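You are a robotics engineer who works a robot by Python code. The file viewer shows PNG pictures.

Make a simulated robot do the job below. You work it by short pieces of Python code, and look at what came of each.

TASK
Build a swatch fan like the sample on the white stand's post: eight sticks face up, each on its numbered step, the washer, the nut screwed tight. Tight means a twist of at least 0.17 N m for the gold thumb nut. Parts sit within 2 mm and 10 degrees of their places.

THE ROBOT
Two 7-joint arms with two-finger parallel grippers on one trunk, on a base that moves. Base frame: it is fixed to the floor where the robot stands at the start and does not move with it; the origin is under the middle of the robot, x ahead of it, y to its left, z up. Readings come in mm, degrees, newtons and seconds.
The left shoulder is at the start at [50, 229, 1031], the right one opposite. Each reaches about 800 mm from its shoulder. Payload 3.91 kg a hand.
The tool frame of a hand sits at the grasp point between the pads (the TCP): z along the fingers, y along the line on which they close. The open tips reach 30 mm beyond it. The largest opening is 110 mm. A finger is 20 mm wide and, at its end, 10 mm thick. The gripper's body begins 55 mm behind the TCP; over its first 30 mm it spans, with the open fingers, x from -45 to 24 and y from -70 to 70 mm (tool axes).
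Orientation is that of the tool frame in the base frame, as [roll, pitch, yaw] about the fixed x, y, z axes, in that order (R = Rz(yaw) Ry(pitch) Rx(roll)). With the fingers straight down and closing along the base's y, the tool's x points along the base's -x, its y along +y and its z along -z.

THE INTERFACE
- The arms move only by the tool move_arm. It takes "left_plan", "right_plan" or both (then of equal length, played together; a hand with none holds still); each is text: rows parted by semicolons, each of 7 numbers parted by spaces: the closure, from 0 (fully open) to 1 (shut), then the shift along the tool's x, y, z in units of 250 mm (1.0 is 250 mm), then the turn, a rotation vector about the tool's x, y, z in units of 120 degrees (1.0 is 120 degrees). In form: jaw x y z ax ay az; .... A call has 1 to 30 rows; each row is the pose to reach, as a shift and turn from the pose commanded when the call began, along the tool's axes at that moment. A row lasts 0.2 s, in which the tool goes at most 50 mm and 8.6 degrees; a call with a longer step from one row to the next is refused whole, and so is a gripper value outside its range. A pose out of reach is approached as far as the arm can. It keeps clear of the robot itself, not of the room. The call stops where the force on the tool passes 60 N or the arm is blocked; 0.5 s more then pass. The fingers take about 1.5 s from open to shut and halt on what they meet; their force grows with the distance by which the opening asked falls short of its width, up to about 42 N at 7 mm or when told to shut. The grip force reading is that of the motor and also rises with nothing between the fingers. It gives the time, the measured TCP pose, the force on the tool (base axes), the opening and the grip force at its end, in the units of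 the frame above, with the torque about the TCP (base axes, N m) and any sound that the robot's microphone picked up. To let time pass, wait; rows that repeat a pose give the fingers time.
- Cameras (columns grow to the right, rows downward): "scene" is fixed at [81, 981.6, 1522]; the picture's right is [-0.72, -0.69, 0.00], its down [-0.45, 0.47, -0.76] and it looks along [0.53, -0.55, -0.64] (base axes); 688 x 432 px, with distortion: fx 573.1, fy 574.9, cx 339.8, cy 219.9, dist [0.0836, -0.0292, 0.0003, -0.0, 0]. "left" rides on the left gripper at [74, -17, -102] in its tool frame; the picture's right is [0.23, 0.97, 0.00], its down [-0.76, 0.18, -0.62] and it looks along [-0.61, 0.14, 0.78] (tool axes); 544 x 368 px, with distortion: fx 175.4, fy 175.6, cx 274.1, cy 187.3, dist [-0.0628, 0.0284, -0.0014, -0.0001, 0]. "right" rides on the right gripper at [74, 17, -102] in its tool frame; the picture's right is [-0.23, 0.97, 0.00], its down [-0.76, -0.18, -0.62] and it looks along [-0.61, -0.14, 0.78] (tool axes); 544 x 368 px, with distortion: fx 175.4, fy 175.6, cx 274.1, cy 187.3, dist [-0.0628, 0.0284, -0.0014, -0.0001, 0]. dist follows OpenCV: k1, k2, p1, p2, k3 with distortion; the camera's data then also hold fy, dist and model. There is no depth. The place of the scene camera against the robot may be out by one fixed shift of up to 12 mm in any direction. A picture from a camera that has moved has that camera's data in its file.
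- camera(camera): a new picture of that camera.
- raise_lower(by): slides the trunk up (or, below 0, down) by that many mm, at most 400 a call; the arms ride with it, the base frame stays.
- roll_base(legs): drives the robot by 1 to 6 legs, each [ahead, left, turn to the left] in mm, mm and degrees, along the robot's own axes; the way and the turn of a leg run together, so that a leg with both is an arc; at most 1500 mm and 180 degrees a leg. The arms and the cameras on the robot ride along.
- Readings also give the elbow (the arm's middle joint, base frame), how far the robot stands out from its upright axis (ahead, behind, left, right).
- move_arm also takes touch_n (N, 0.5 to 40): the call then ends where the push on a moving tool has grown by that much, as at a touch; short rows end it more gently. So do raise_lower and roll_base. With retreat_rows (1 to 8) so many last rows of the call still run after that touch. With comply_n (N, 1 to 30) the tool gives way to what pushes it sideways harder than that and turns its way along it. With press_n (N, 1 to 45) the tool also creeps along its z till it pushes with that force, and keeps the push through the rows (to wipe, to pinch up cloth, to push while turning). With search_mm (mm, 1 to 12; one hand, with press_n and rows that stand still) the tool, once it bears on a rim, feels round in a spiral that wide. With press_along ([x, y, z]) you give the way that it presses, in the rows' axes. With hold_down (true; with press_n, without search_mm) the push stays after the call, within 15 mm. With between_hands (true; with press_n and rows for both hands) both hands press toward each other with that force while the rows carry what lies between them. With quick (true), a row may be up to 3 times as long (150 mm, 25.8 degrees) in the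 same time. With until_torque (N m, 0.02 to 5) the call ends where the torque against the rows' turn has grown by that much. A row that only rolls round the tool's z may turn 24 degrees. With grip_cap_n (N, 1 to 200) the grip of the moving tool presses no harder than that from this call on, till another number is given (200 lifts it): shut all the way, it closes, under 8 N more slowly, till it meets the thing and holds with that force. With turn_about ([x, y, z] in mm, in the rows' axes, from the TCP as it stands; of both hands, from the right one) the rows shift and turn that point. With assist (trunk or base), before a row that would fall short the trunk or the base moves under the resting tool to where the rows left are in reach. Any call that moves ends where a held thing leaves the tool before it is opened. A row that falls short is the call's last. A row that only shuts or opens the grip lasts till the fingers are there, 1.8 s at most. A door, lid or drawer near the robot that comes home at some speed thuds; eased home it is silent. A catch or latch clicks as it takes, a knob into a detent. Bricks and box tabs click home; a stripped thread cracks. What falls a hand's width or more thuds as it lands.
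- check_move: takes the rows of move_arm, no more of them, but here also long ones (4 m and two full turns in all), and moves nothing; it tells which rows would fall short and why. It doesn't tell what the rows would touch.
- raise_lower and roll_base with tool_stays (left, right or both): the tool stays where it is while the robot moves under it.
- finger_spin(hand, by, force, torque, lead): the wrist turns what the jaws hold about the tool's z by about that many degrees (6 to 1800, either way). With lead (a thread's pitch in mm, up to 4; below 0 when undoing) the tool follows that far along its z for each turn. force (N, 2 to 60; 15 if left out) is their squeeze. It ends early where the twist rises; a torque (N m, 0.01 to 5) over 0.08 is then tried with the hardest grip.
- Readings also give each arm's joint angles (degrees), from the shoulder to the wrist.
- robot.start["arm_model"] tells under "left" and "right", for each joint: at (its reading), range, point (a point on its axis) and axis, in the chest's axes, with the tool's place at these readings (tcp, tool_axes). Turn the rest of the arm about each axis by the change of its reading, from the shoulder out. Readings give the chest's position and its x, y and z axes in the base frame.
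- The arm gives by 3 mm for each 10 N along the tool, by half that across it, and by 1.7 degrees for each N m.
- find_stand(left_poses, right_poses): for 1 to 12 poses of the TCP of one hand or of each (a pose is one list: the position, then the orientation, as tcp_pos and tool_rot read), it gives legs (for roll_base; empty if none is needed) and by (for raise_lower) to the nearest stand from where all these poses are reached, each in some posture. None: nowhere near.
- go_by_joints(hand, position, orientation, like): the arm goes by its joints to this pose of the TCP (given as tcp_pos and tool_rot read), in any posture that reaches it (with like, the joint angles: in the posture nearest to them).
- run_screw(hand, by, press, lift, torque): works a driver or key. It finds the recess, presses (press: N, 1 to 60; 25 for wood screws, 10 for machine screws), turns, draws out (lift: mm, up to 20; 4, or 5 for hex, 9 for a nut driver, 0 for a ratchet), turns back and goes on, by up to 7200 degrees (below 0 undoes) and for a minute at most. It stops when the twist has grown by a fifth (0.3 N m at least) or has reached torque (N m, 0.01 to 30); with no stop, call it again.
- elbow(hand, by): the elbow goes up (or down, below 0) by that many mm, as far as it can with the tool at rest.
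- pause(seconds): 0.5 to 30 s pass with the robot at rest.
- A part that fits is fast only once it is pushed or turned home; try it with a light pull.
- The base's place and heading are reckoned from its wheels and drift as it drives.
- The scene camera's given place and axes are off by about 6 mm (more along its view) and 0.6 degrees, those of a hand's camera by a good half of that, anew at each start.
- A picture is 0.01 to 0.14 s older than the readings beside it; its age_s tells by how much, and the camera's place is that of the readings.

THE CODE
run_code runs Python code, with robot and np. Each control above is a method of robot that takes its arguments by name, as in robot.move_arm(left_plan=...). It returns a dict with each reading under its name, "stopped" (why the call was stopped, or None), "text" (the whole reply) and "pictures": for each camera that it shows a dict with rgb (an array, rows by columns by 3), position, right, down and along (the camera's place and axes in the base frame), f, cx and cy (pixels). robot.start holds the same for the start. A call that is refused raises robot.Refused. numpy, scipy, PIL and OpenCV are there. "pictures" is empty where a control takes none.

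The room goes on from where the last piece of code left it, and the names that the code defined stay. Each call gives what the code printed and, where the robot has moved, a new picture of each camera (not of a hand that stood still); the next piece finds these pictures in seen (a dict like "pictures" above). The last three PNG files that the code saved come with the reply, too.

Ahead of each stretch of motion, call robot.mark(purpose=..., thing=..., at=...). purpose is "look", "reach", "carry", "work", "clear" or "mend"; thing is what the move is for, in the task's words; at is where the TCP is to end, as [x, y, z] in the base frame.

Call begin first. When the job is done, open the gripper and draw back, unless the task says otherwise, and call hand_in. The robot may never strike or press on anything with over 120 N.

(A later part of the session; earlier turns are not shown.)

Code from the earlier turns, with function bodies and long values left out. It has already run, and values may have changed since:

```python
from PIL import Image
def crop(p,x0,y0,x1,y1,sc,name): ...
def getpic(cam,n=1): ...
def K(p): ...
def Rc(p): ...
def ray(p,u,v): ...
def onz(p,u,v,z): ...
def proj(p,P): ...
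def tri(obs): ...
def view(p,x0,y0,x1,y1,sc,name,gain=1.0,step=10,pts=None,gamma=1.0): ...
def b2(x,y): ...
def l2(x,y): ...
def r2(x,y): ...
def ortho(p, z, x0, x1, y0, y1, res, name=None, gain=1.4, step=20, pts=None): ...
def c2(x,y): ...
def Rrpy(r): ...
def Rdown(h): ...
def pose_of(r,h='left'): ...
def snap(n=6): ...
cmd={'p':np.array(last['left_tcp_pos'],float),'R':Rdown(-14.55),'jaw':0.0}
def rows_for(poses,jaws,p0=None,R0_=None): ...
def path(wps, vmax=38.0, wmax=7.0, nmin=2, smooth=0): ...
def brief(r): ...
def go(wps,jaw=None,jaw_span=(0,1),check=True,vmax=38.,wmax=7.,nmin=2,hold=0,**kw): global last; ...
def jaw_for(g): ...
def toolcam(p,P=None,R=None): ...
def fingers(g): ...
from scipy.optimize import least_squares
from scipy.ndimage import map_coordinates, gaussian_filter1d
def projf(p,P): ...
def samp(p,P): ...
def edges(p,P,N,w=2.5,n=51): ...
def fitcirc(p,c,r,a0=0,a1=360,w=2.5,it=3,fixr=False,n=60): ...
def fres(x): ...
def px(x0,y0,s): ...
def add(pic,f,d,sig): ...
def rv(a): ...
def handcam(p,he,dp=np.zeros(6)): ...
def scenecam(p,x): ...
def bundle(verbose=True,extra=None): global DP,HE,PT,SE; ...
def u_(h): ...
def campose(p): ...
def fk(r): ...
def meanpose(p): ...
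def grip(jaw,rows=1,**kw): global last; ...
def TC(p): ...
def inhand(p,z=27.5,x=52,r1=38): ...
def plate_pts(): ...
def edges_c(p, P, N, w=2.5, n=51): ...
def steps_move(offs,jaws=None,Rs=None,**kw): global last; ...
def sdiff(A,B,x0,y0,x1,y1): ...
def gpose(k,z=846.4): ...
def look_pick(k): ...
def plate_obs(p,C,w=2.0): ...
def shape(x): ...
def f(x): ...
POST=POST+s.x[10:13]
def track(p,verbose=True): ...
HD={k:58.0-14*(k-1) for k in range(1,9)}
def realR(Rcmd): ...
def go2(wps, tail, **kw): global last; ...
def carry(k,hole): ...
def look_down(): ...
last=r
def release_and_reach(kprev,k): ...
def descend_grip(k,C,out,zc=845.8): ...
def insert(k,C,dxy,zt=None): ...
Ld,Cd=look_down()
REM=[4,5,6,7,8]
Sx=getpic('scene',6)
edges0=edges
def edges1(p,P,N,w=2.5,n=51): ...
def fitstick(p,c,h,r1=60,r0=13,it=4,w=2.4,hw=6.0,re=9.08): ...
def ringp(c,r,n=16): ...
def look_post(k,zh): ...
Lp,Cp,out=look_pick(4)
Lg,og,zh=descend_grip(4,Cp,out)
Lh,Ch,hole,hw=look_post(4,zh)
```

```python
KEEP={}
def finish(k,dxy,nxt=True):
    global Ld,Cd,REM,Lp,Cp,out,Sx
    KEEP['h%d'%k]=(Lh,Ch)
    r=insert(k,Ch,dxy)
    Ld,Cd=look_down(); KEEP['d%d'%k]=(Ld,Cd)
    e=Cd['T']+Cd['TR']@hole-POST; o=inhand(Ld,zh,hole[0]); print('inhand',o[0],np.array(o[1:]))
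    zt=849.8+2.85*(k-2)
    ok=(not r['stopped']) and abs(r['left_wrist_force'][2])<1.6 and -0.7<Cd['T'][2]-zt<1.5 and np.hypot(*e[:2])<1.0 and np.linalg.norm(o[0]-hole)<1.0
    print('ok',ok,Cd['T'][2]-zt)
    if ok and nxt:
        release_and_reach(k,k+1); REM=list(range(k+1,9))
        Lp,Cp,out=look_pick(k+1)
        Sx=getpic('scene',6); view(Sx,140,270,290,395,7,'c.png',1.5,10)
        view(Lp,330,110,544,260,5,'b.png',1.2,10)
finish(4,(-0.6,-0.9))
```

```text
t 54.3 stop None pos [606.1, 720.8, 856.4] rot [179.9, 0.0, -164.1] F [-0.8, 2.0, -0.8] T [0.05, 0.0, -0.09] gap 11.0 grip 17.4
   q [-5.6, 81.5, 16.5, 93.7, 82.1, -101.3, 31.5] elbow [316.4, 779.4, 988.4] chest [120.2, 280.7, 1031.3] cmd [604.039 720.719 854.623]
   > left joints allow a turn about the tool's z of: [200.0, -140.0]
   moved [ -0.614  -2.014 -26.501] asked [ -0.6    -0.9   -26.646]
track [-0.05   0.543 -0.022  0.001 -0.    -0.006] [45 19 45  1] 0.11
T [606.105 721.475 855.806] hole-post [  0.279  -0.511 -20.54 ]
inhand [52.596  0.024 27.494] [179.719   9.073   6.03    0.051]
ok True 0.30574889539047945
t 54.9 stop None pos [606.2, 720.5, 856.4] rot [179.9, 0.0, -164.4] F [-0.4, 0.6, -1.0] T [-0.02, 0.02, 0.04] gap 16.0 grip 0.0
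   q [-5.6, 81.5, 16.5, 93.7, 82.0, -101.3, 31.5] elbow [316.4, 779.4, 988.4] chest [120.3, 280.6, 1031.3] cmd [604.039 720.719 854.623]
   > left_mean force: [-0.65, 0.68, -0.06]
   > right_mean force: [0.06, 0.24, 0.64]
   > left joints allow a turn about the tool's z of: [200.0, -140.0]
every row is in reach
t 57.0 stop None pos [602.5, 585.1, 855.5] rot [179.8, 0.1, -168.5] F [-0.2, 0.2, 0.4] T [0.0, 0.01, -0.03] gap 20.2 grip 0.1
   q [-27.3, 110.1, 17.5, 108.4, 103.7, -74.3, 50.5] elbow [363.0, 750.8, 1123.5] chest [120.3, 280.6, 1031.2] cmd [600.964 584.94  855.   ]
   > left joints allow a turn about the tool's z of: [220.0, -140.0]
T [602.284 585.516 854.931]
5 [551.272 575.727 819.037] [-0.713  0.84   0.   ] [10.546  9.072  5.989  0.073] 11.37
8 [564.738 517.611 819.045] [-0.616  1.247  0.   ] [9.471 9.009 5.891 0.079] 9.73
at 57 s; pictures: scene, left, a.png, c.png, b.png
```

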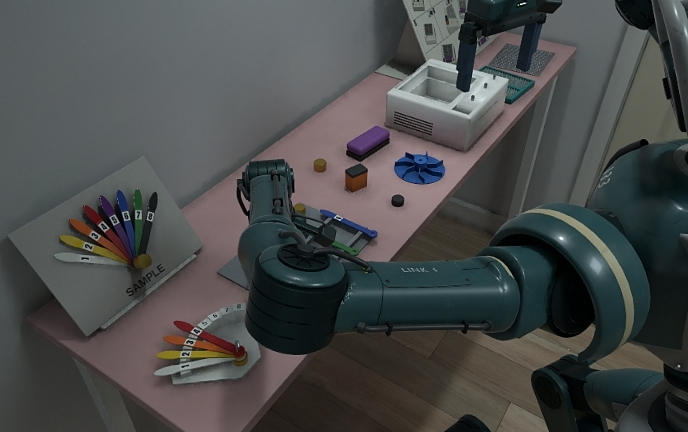

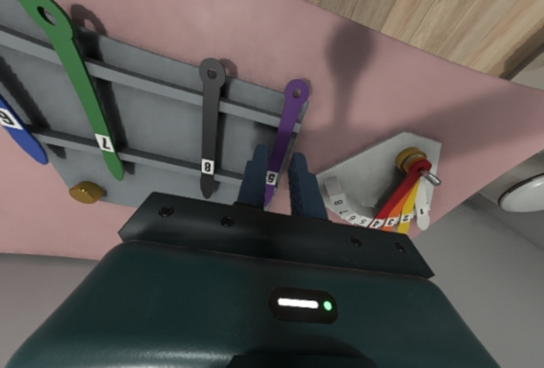

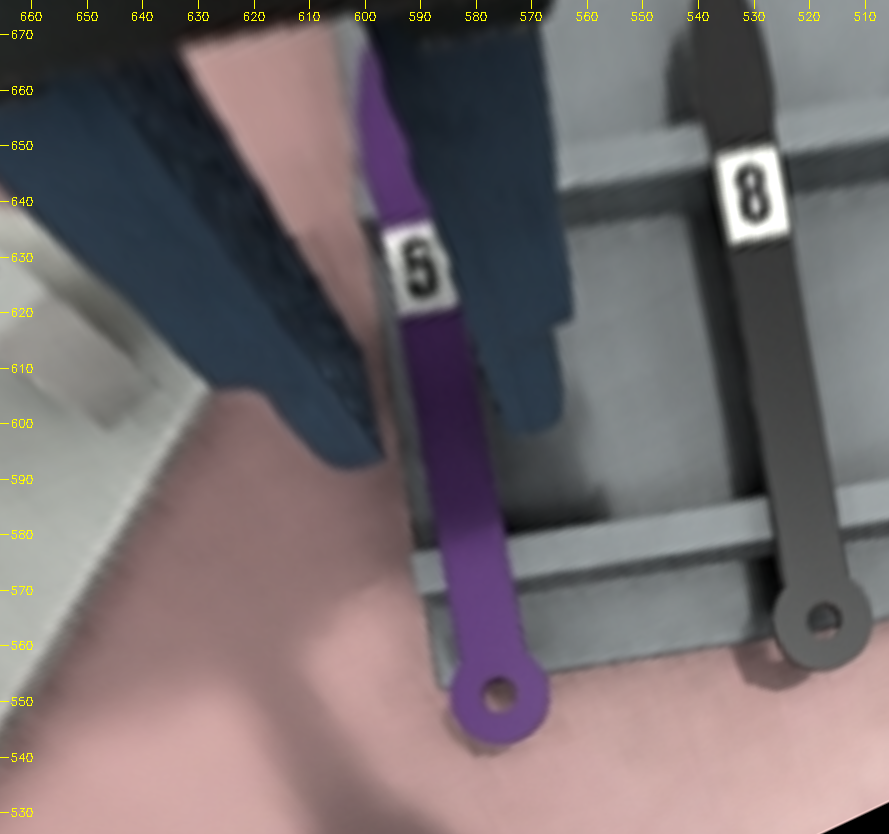

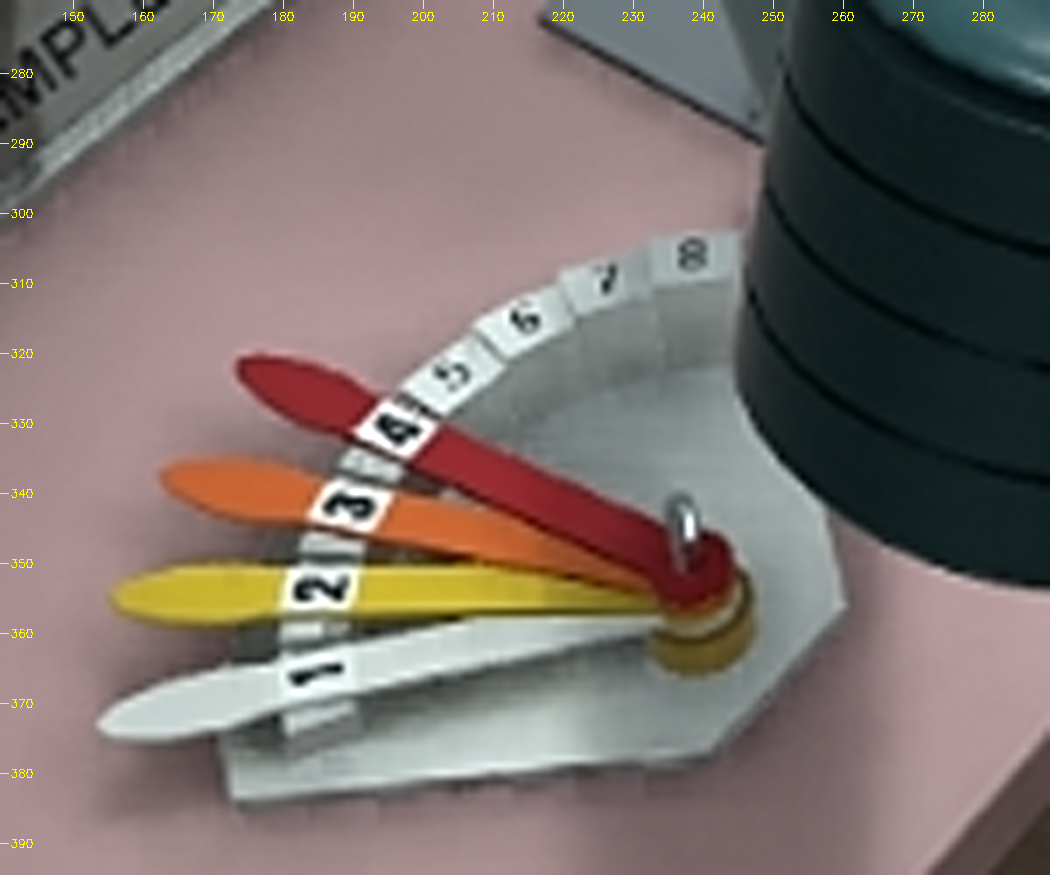

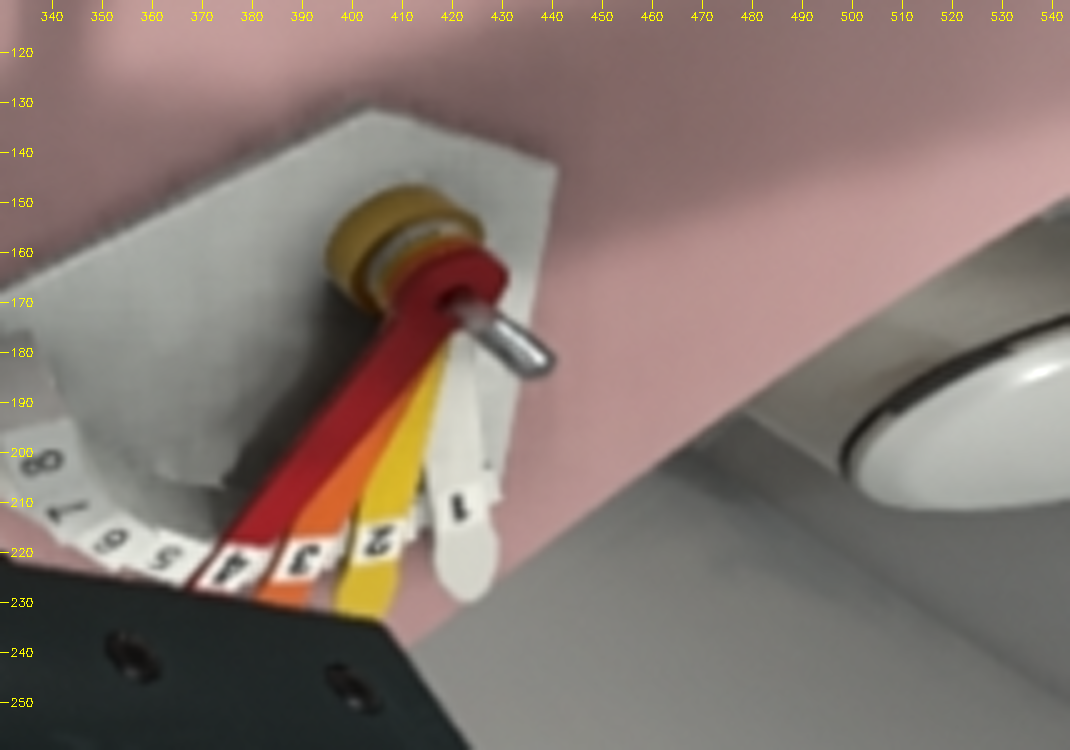

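```python
KEEP['p5']=(Lp,Cp)
COFF=np.array([1.4,0.7,0.5])
Lg,og,zh=descend_grip(5,Cp,out)
r=carry(5,og[0])
Lh,Ch,hole,hw=look_post(5,zh)
```

```text
delta [ 0.081 -0.277 -9.2  ]
t 57.9 stop None pos [601.9, 584.5, 845.8] rot [179.7, 0.2, -168.5] F [-0.3, 0.0, 0.3] T [0.0, 0.01, 0.0] gap 20.2 grip 0.1
   q [-28.7, 110.2, 17.3, 108.7, 103.0, -72.7, 50.9] elbow [364.8, 750.9, 1122.5] chest [120.3, 280.6, 1031.2] cmd [601.045 584.663 845.8  ]
   > left joints allow a turn about the tool's z of: [220.0, -140.0]
T [601.86  584.143 845.55 ] [51.335  1.426 26.45 ] [181.272   9.084   6.024   0.077]
t 58.9 stop None pos [602.0, 584.6, 846.0] rot [179.6, 0.1, -168.7] F [-1.1, -0.4, -0.2] T [-0.01, -0.03, 0.02] gap 11.1 grip 17.4
   q [-28.7, 110.2, 17.3, 108.7, 102.9, -72.7, 50.5] elbow [364.8, 750.9, 1122.5] chest [120.3, 280.6, 1031.2] cmd [601.045 584.663 845.8  ]
   > left_mean force: [-0.07, -0.1, 0.19]
   > right_mean force: [-0.06, 0.14, -0.05]
   > left joints allow a turn about the tool's z of: [220.0, -140.0]
[51.33  -0.118 26.45 ] [179.877   9.108   5.982   0.086] (array([51.061,  0.074, 26.45 ]), np.float64(3.154000059472328), np.float64(0.2053841622463074))
every row is in reach
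t 61.0 stop None pos [607.0, 709.2, 881.8] rot [179.7, 0.1, -178.2] F [-0.7, 0.5, -0.1] T [0.01, 0.0, -0.01] gap 11.1 grip 17.2
   q [-2.8, 85.9, 14.1, 94.9, 86.5, -101.5, 20.2] elbow [323.1, 780.5, 1011.9] chest [120.0, 279.7, 1030.0] cmd [605.293 708.781 880.119]
   > left joints allow a turn about the tool's z of: [190.0, -150.0]
track [ 0.039  0.193 -0.023  0.002 -0.003  0.017] [45 19 45  2] 0.14
inhand [51.259 -0.179 26.45 ] [179.671   9.105   5.969   0.051] 
 T [606.98  709.663 881.495] hole-post now [0.262 0.274 6.053] from rack [0.19  0.333 6.053]
at 61 s; pictures: scene, left, b.png, a.png
```

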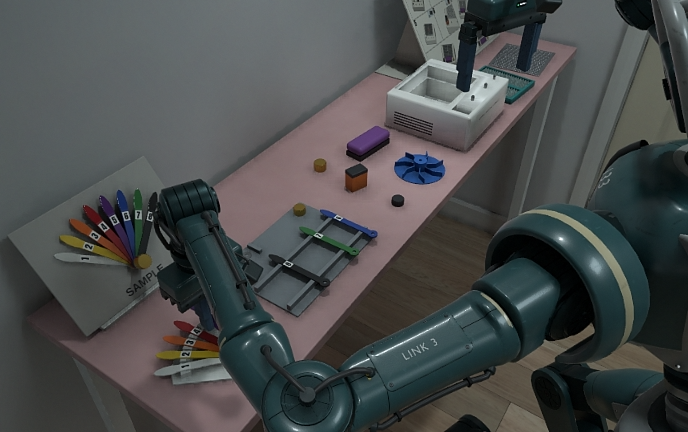

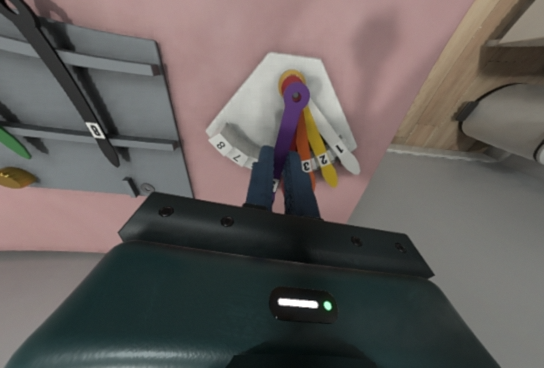

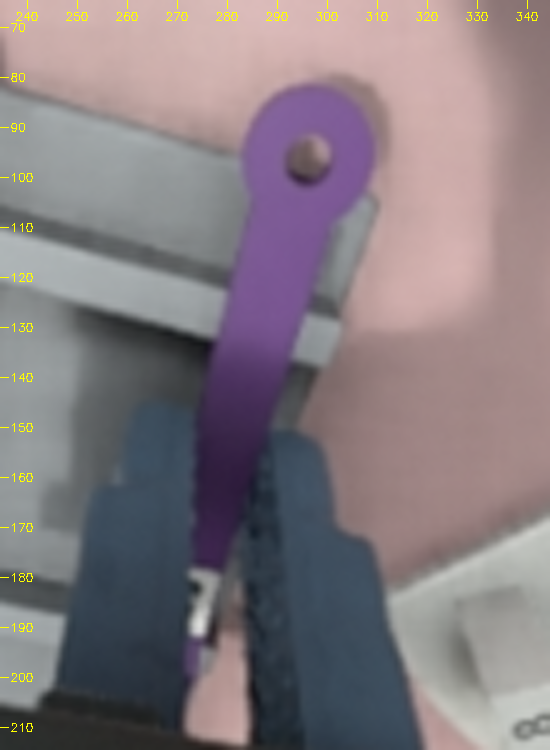

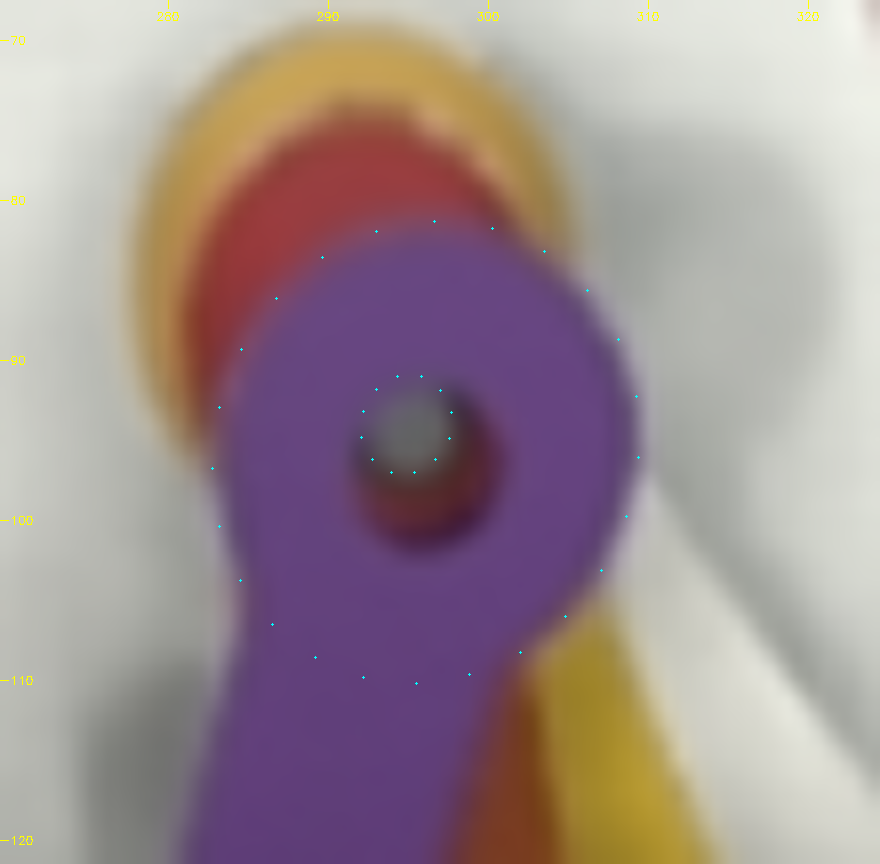

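```python
finish(5,(-0.25,0.05))
```

```text
t 63.6 stop stopped in row 11 (left hand): the force on the tool changed by as much as was asked; the commanded pose now lies on the row's line, as far along as the tool got pos [605.6, 709.1, 866.0] rot [179.8, 0.2, -178.2] F [0.8, 0.1, 1.0] T [0.0, -0.01, 0.02] gap 11.1 grip 16.9
   q [-3.6, 83.3, 14.6, 95.4, 84.0, -101.3, 20.1] elbow [320.5, 784.8, 997.1] chest [120.0, 279.8, 1029.9] cmd [604.687 708.648 864.711]
   > left joints allow a turn about the tool's z of: [190.0, -150.0]
   > stopped in row 11 (left hand): the force on the tool changed by as much as was asked; the commanded pose now lies on the row's line, as far along as the tool got
   moved [ -0.606  -0.133 -15.408] asked [ -0.25    0.05  -22.957]
track [-0.05   0.422 -0.303 -0.001 -0.002 -0.018] [45 19 45  1] 0.14
T [605.979 709.521 866.066] hole-post [-0.758  0.15  -9.474]
inhand [50.088  0.332 26.45 ] [180.235   9.366   6.051   0.134]
ok False 7.715800727895726
at 64 s; pictures: scene, left, b.png
```

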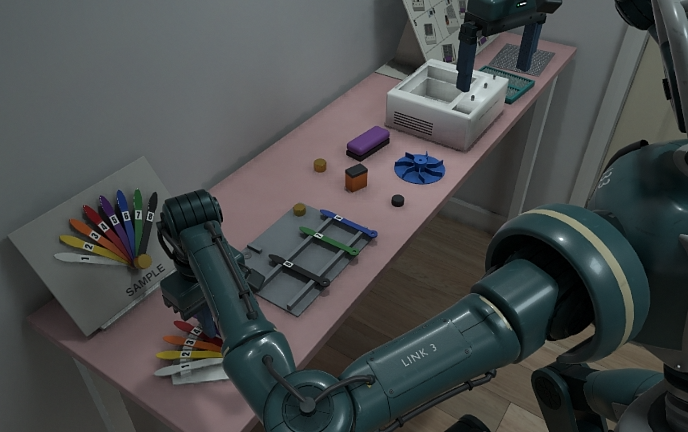

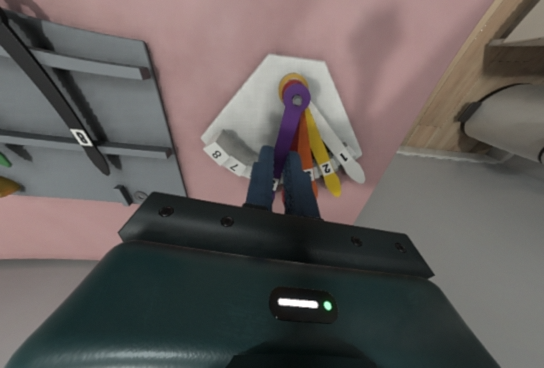

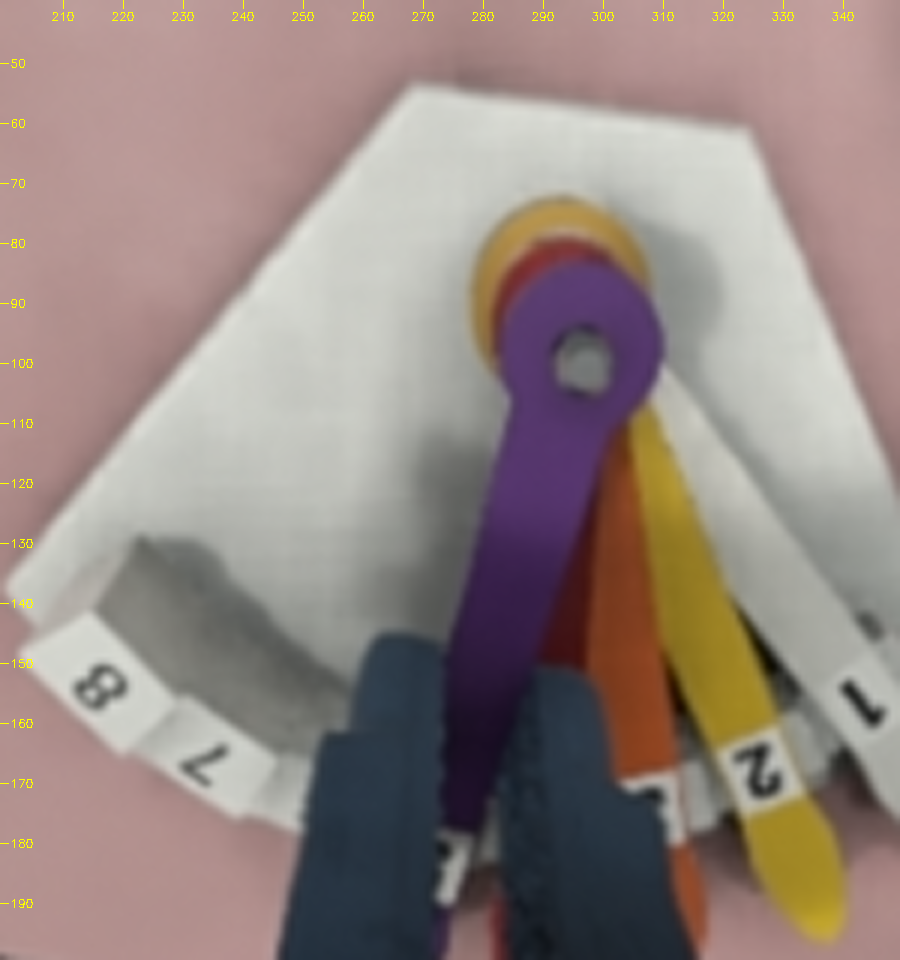

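```python
Lj=snap(10); Cj=track(Lj)
def eyefit(p,c,r=9.1):
    c=np.array(c,float)
    for i in range(4):
        a=np.radians(np.linspace(-130,130,90)); N=np.stack([np.cos(a),np.sin(a),0*a],-1)
        E,g=edges0(p,c+r*N,N,1.8 if i<2 else 1.0)
        s=least_squares(lambda x:np.hypot(E[:,0]-x[0],E[:,1]-x[1])-x[2],[c[0],c[1],r],loss='soft_l1',f_scale=0.1); c[:2]=s.x[:2]; r=s.x[2]
    return c,r,np.std(s.fun)
a=eyefit(TC(Lh),hole); b=eyefit(TC(Lj),[50.1,0.3,zh],9.4); print(a,b)
o=TC(Lj)['position']; hj=o+(b[0]-o)*a[1]/b[1]; print('hole in tool',hj,'vs post',Cj['T']+Cj['TR']@hj-POST)
A=ortho(TC(Lh),zh,-70.,70.,-20.,20.,0.14); B=ortho(TC(Lj),zh,-70.,70.,-20.,20.,0.14)
Image.fromarray(np.clip(255*(np.clip(np.hstack([A,B]),0,255)/255)**0.7,0,255).astype(np.uint8)).save('b.png')
view(Lj,270,68,325,122,16,'a.png',1.4,10,projf(Cj,ringp(POST,2,12)))
Sx=getpic('scene',6); view(Sx,140,270,290,395,7,'c.png',1.8,10)
```

```text
track [-0.055  0.42  -0.326 -0.001 -0.002 -0.015] [45 19 45  1] 0.14
(array([51.247, -0.22 , 26.45 ]), np.float64(9.16459936270779), np.float64(0.2680862839273668)) (array([50.601, -0.51 , 26.45 ]), np.float64(10.265826447237465), np.float64(0.5604605623580324))
hole in tool [53.097 -2.579 12.495] vs post [-2.509 -2.412  4.442]
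at 64 s; pictures: b.png, a.png, c.png
```

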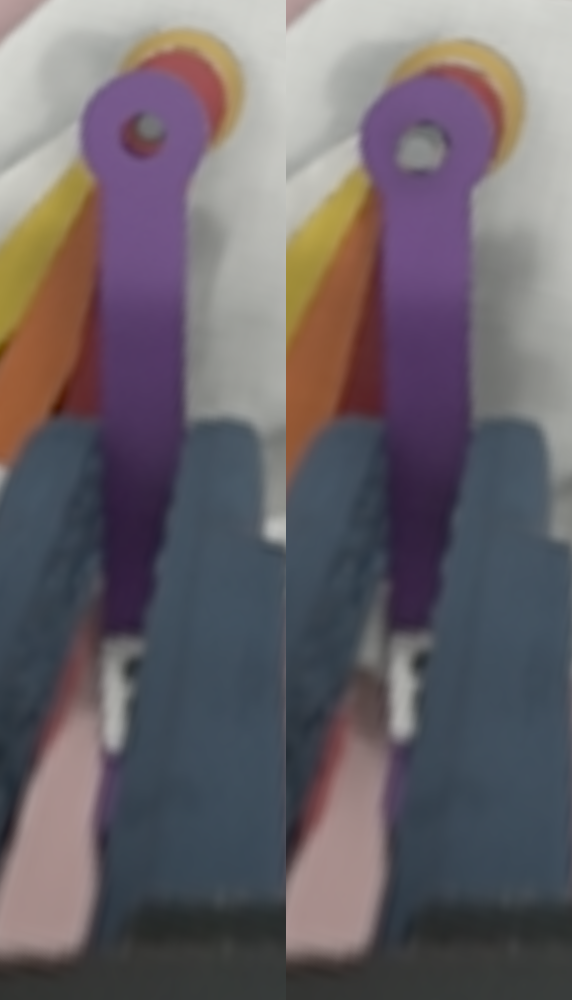

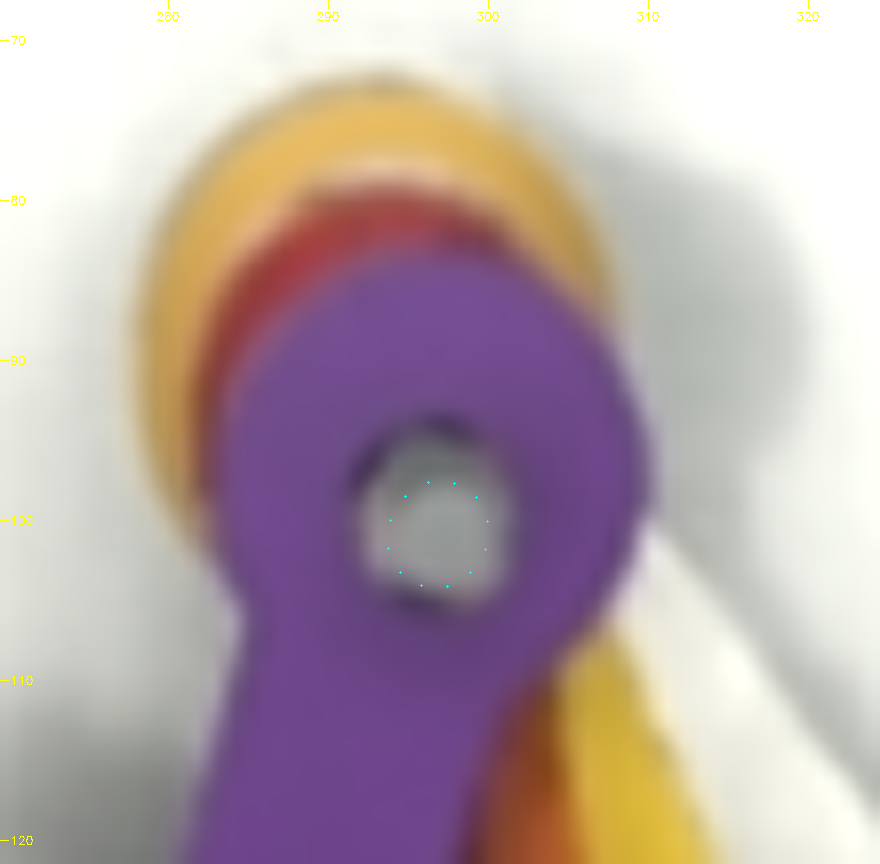

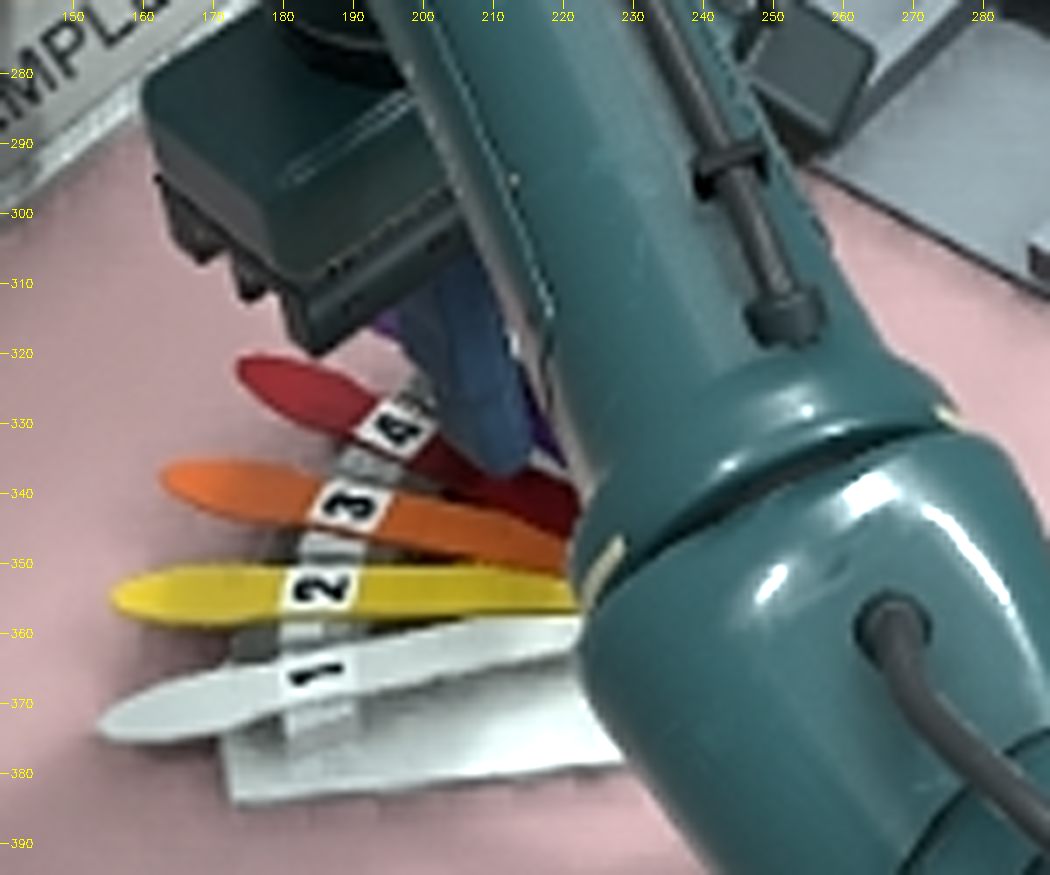

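```python
cmd['p'][:2]=[605.293-0.25,708.781+0.05]
robot.mark(purpose='carry',thing='stick 5',at=[606.4,709.5,858.5])
r=steps_move([[0.4,0,-z] for z in (0.3,1.3,2.6,4,5.4,6.5,7.3,7.3)],touch_n=3.5)
Ld,Cd=look_down(); print(inhand(Ld,zh,50.1))
```

```text
t 65.4 stop None pos [605.6, 708.5, 858.4] rot [179.8, 0.2, -178.2] F [0.7, -0.1, -1.1] T [0.01, -0.03, -0.01] gap 11.1 grip 17.7
   q [-3.8, 83.0, 13.9, 95.5, 83.6, -100.5, 20.1] elbow [318.6, 781.8, 995.0] chest [120.0, 279.8, 1029.9] cmd [605.443 708.831 857.411]
   > left joints allow a turn about the tool's z of: [190.0, -150.0]
   moved [ 0.326 -0.68  -6.468] asked [ 0.4  0.  -7.3]
track [ 0.443  0.441 -0.078  0.001 -0.002 -0.025] [45 19 45  1] 0.14
T [606.426 709.124 859.195] hole-post [ -0.324  -0.199 -16.324]
(array([50.137,  0.505, 26.45 ]), np.float64(180.4033894287341), np.float64(9.340655802797842), np.float64(6.0947114776592715), np.float64(0.10720925914179344))
at 65 s; pictures: scene, left, b.png
```

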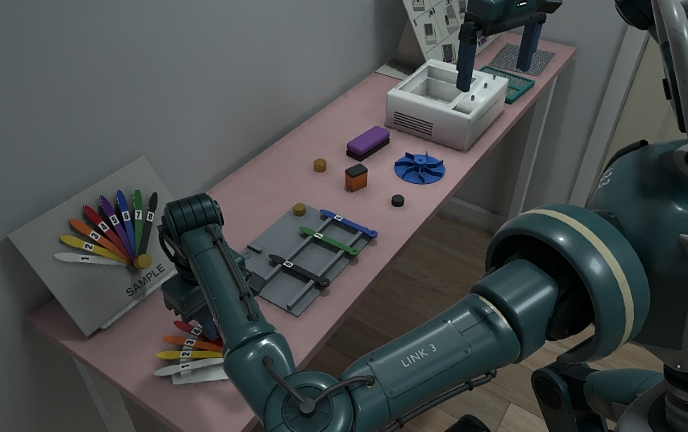

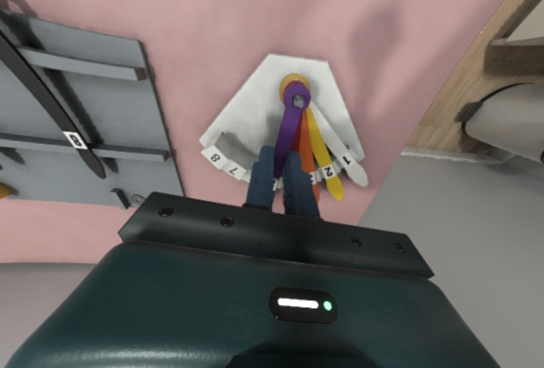

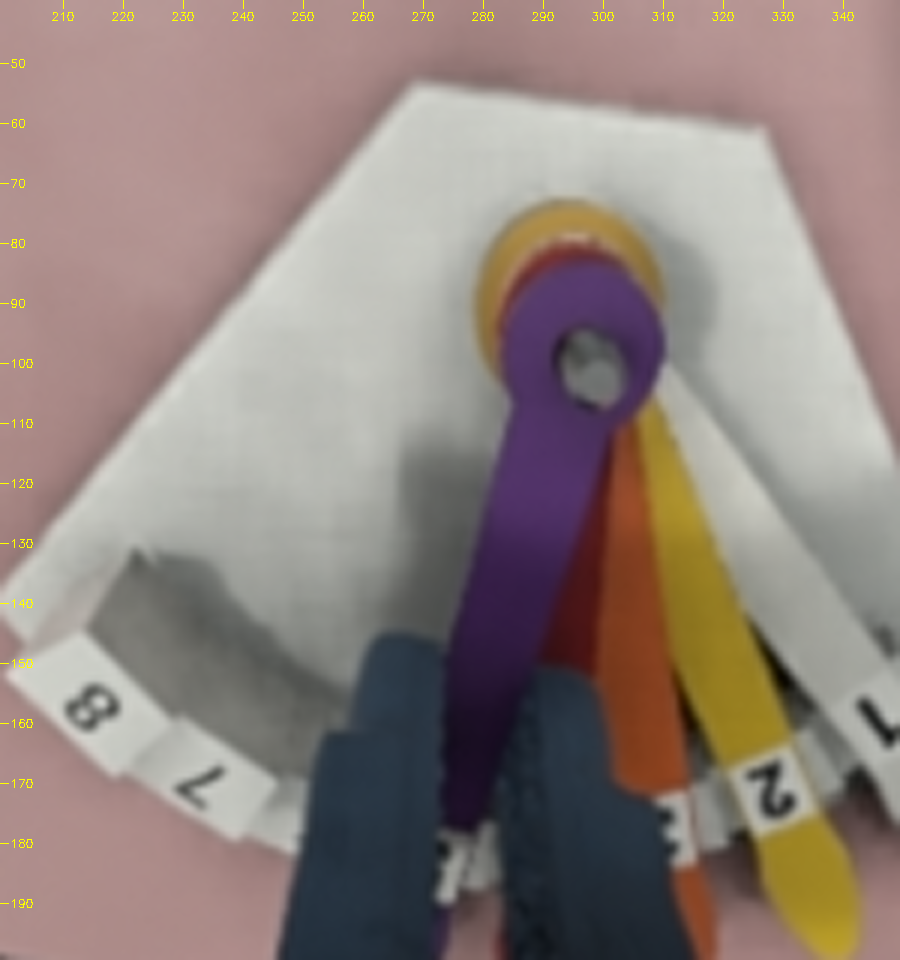

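```python
release_and_reach(5,6); REM=[6,7,8]
Lp,Cp,out=look_pick(6)
Sx=getpic('scene',8)
def fan_pts(n,th=2.85):
    P=[]
    for k in range(1,n+1):
        z=816.7+th*k; c=np.r_[POST[:2],z]
        for rr in (20,35,50,65,71,86):
            for sg in(-6,6): P.append(c+rr*u_(HD[k])+sg*u_(HD[k]+90))
        P.append(c+121*u_(HD[k]))
    return np.r_[np.array(P),ringp(c,9,12)]
view(Sx,145,285,270,390,10,'c.png',1.7,10,projf(scenecam(Sx,SE),fan_pts(5)-[0,0,0.4]))
```

```text
t 66.0 stop None pos [607.0, 707.1, 858.6] rot [179.8, 0.2, -178.2] F [-0.4, -0.2, -0.1] T [0.01, -0.01, 0.01] gap 16.1 grip 0.1
   q [-3.4, 83.5, 13.0, 95.4, 84.1, -100.0, 20.2] elbow [319.7, 781.5, 999.6] chest [120.0, 279.8, 1029.9] cmd [605.443 708.831 857.411]
   > left_mean force: [-0.12, 0.02, -0.17]
   > right_mean force: [0.19, -0.17, 0.4]
   > left joints allow a turn about the tool's z of: [190.0, -150.0]
every row is in reach
t 69.3 stop None pos [636.5, 376.9, 855.9] rot [179.9, -0.1, -172.1] F [-0.4, -0.7, 0.4] T [-0.01, 0.02, 0.0] gap 20.1 grip 0.0
   q [-54.6, 143.3, 42.9, 98.9, 116.6, -64.6, 66.8] elbow [479.9, 604.2, 1166.9] chest [120.0, 279.8, 1030.0] cmd [636.058 376.319 855.   ]
   > left joints allow a turn about the tool's z of: [240.0, -100.0]
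T [637.036 376.397 856.671]
6 [586.306 368.36  819.044] [-0.234 -1.087  0.   ] [7.936 9.047 5.952 0.107] 7.82
7 [578.96  428.084 819.046] [-0.011 -0.376  0.   ] [8.743 9.059 5.934 0.087] 9.29
8 [564.802 517.319 819.045] [-0.552  0.954  0.   ] [8.515 9.121 5.949 0.084] 9.73
at 69 s; pictures: scene, left, a.png, c.png
```

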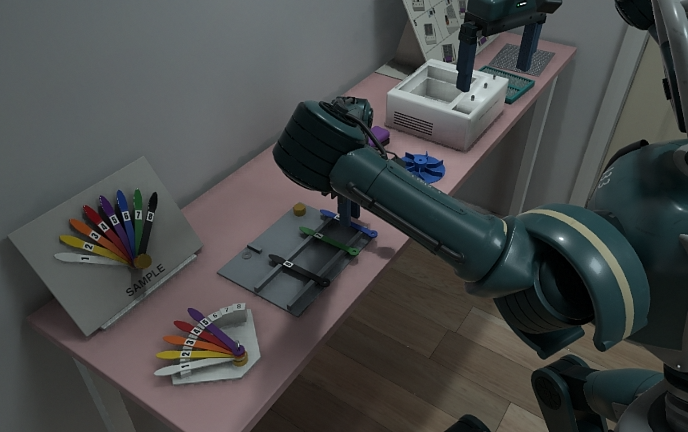

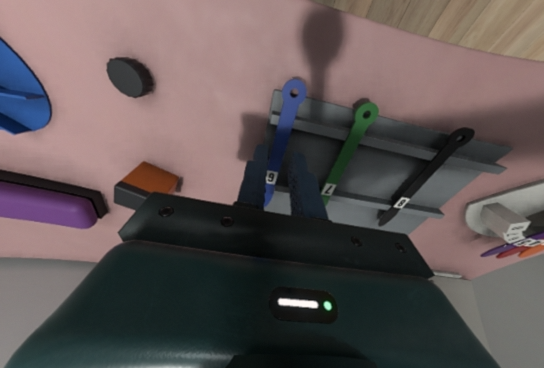

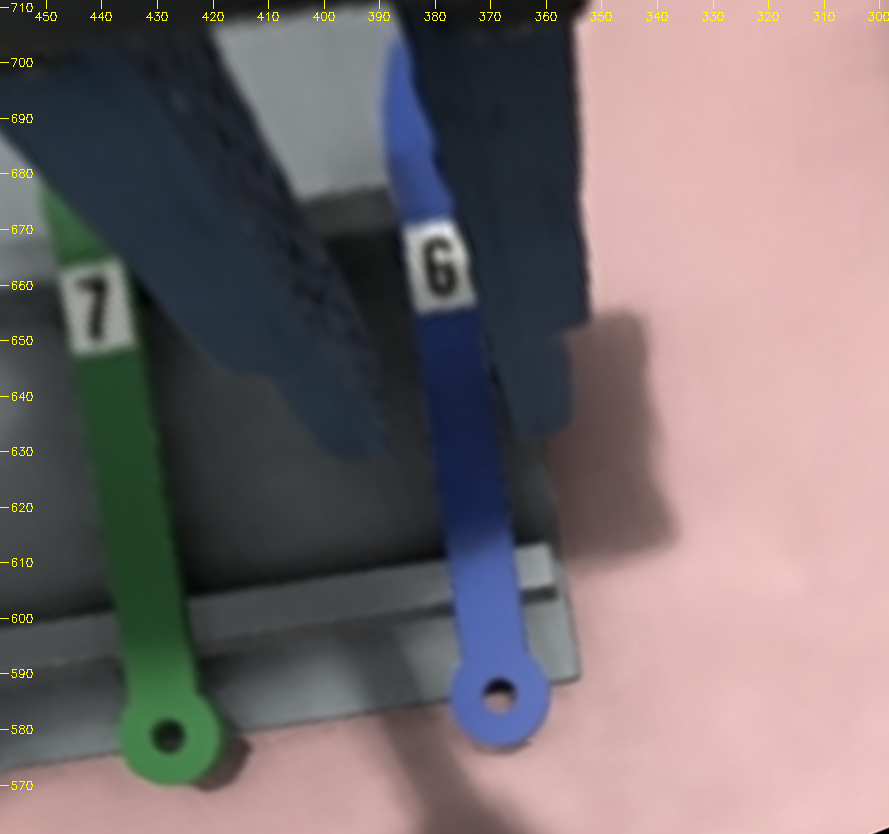

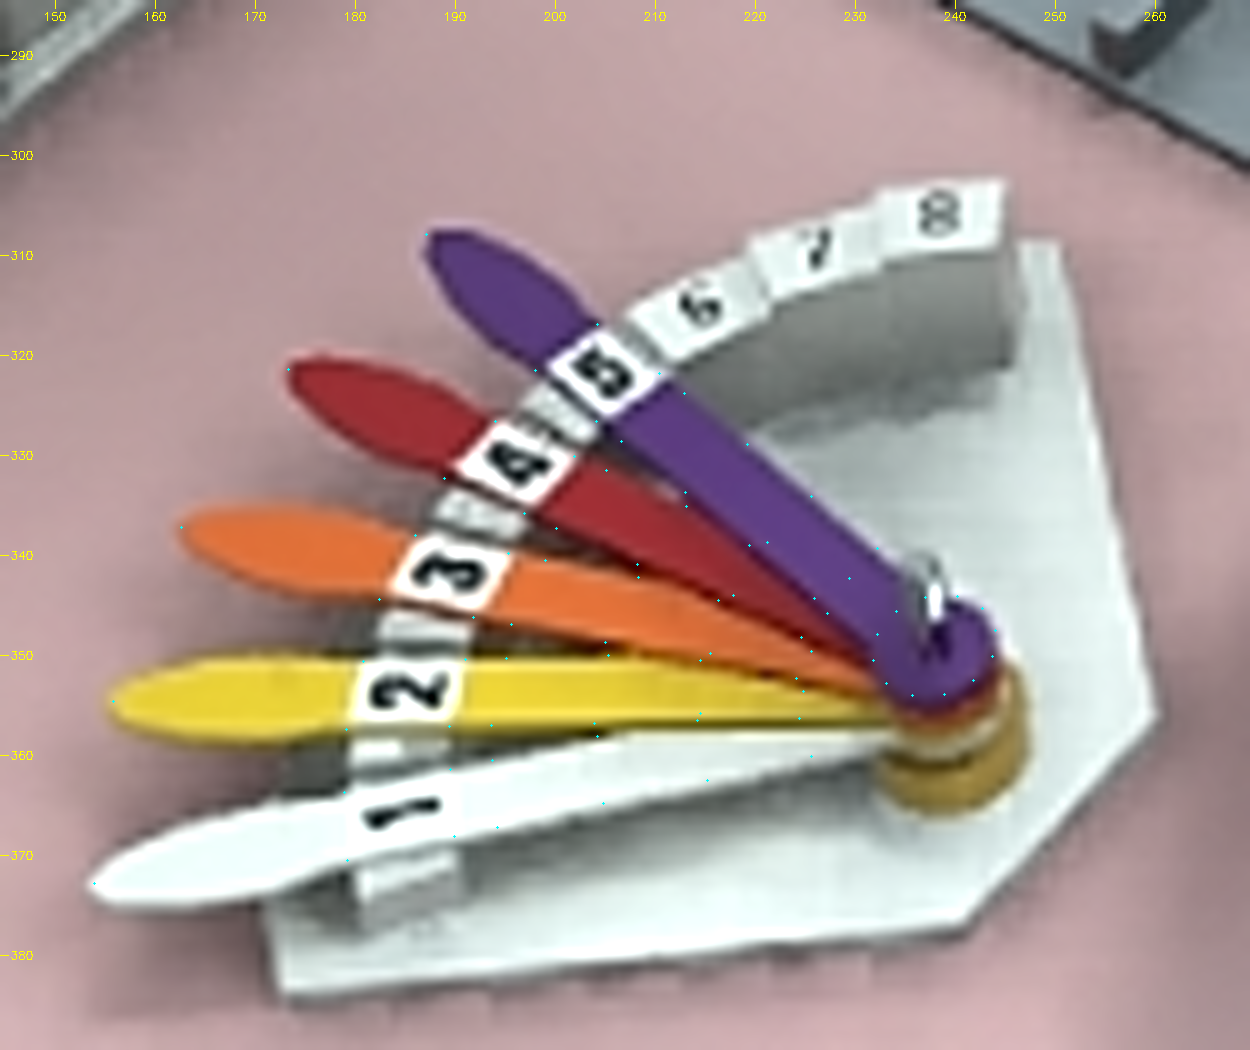

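```python
def descend_grip(k,C,out,zc=845.8,cap=30):
    c,h=out[k][:2]; G=c+52*u_(h); d=G-C['T']; d[2]=zc-cmd['p'][2]
    d-=0.5*(d@u_(h))*u_(h); print('delta',d)
    assert np.hypot(*d[:2])<5 and -14<d[2]<-4
    go([(cmd['p']+d,cmd['R'])],check=False,vmax=6,hold=1)
    p=snap(4); C2=handcam(p,HE); zh=C2['T'][2]-819.1; o=inhand(p,zh); print('T',C2['T'],o[0],np.array(o[1:]))
    assert abs(C2['T'][2]-846.1)<1.5 and abs(o[0][1])<2.5
    grip(1.0,grip_cap_n=cap); p=snap(6); o=inhand(p,zh,o[0][0]); print(o[0],np.array(o[1:]),fitcirc(TC(p),o[0],3.1,w=1.0))
    view(p,235,65,345,215,5,'b.png',1.3,10,None,0.8)
    assert 9.8<last['left_finger_gap']<12.3
    return p,o,zh
Lg,og,zh=descend_grip(6,Cp,out,845.4)
r=carry(6,og[0])
Lh,Ch,hole,hw=look_post(6,zh)
```

```text
delta [ 0.452 -0.903 -9.6  ]
t 70.3 stop None pos [638.2, 375.8, 846.3] rot [179.8, -0.1, -172.2] F [-0.2, 0.0, 0.6] T [-0.01, 0.02, 0.01] gap 20.1 grip 0.0
   q [-55.8, 143.6, 42.4, 98.6, 116.0, -63.4, 66.9] elbow [482.3, 600.0, 1163.0] chest [120.0, 279.8, 1030.0] cmd [636.51  375.416 845.4  ]
   > left joints allow a turn about the tool's z of: [240.0, -100.0]
T [638.511 376.222 846.82 ] [52.252 -0.547 27.72 ] [180.217   9.102   6.001   0.103]
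t 71.6 stop None pos [638.0, 375.6, 846.6] rot [179.8, -0.1, -172.2] F [0.2, 0.5, 0.4] T [-0.02, 0.01, -0.01] gap 11.1 grip 24.6
   q [-55.7, 143.6, 42.5, 98.7, 116.0, -63.4, 66.9] elbow [482.3, 600.0, 1163.0] chest [120.0, 279.8, 1030.0] cmd [636.51  375.416 845.4  ]
   > left_mean force: [0.1, -0.08, -0.12]
   > right_mean force: [-0.18, 0.31, -0.1]
   > left joints allow a turn about the tool's z of: [240.0, -100.0]
[52.179  0.103 27.72 ] [180.283   9.099   5.961   0.101] (array([52.352,  0.143, 27.72 ]), np.float64(3.0503356911284825), np.float64(0.17286080056966396))
every row is in reach
t 75.2 stop None pos [605.3, 695.7, 881.3] rot [179.9, -0.2, 167.7] F [0.2, 0.8, 0.0] T [-0.03, -0.02, -0.01] gap 11.1 grip 24.8
   q [-21.6, 89.6, 29.2, 96.6, 90.4, -97.8, 8.6] elbow [321.5, 784.1, 1033.5] chest [120.0, 279.8, 1030.3] cmd [604.976 695.961 881.394]
   > left joints allow a turn about the tool's z of: [180.0, -160.0]
track [ 0.209  0.28  -0.019  0.003 -0.002 -0.02 ] [45 19 45  2] 0.16
inhand [52.171  0.008 27.72 ] [179.919   9.086   5.973   0.055] 
 T [606.154 696.081 881.381] hole-post now [-0.412 -0.371  4.933] from rack [-0.399 -0.276  4.934]
at 75 s; pictures: scene, left, b.png, a.png
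```

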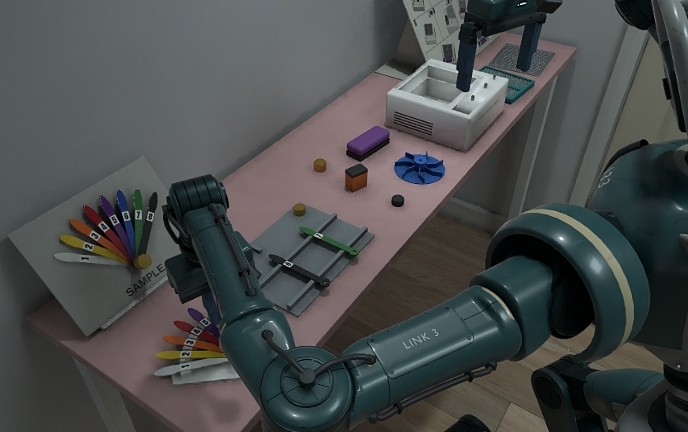

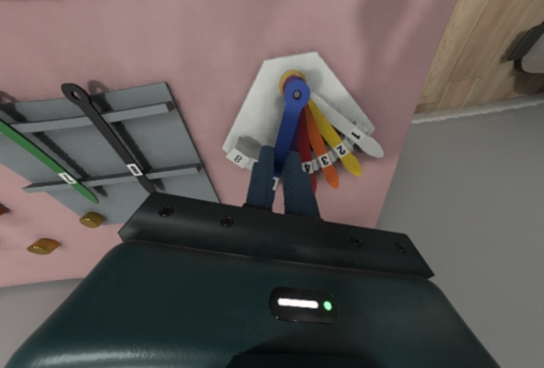

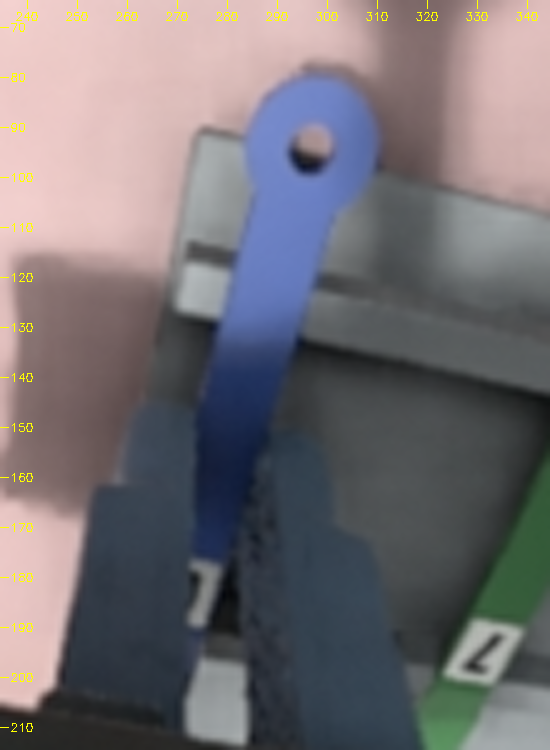

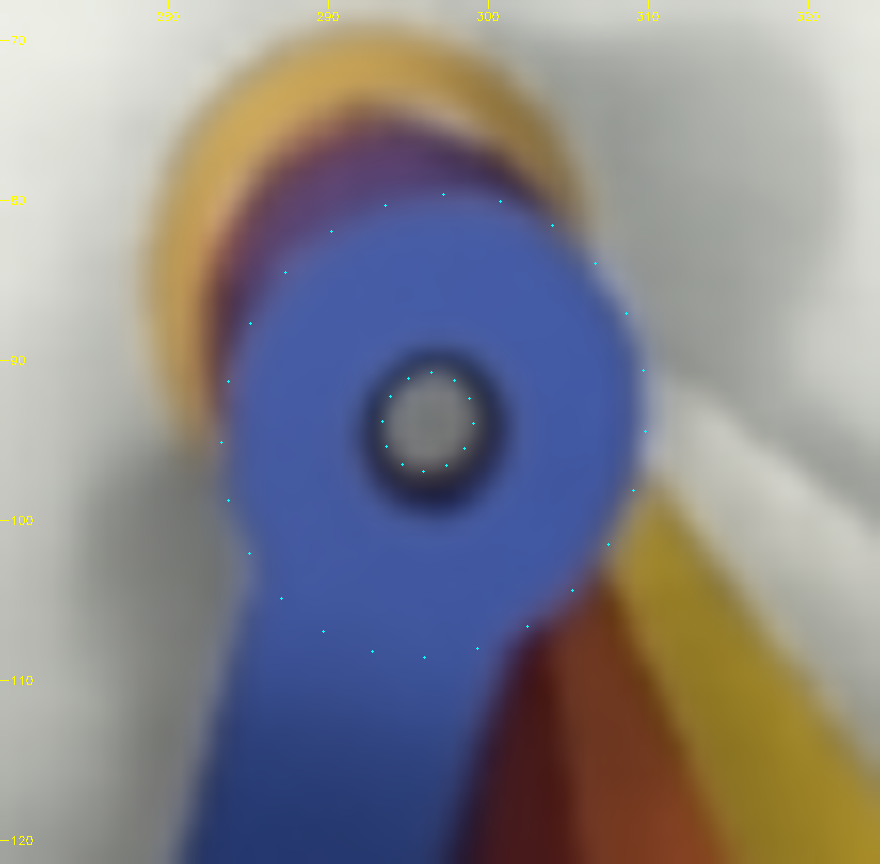

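```python
def insert(k,C,dxy,zt=None):
    zt=849.5+2.85*(k-2)+0.3 if zt is None else zt
    zc=zt-0.5*(1.0+np.clip(C['T'][2]-cmd['p'][2],-0.5,1.5)); D=cmd['p'][2]-zc
    head=[1.3,2.6,3.9,5.2,6.6,8.4]; tail=[D-2.2,D-0.8,D]
    head=[z for z in head if z<D-3]
    n=int(np.ceil((tail[0]-head[-1])/2.6)); mid=list(np.linspace(head[-1],tail[0],n+1)[1:-1])
    xy=cmd['p'][:2]+np.array(dxy)
    r=steps_move([[dxy[0],dxy[1],-z] for z in head+mid+tail+[D]],touch_n=4.5)
    cmd['p'][:2]=xy; return r
finish(6,(0.5,0.5))
```

```text
t 78.0 stop stopped in row 12 (left hand): the force on the tool changed by as much as was asked; the commanded pose now lies on the row's line, as far along as the tool got pos [606.5, 695.9, 866.7] rot [179.9, -0.2, 167.6] F [0.5, 0.3, -0.8] T [-0.01, -0.01, -0.01] gap 11.1 grip 24.8
   q [-22.4, 89.2, 27.7, 96.7, 89.8, -95.6, 8.5] elbow [321.4, 782.8, 1029.8] chest [120.0, 279.8, 1030.2] cmd [605.506 696.218 866.717]
   > left joints allow a turn about the tool's z of: [180.0, -160.0]
   > stopped in row 12 (left hand): the force on the tool changed by as much as was asked; the commanded pose now lies on the row's line, as far along as the tool got
   moved [  0.53    0.256 -14.677] asked [  0.5     0.5   -20.687]
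track [ 0.119  0.577 -0.25   0.003 -0.004  0.002] [45 19 45  2] 0.16
T [606.642 696.677 866.908] hole-post [ 0.065  0.309 -9.5  ]
inhand [52.061  0.214 27.72 ] [180.038   9.155   5.959   0.079]
ok False 5.707985524476044
at 78 s; pictures: scene, left, b.png
```

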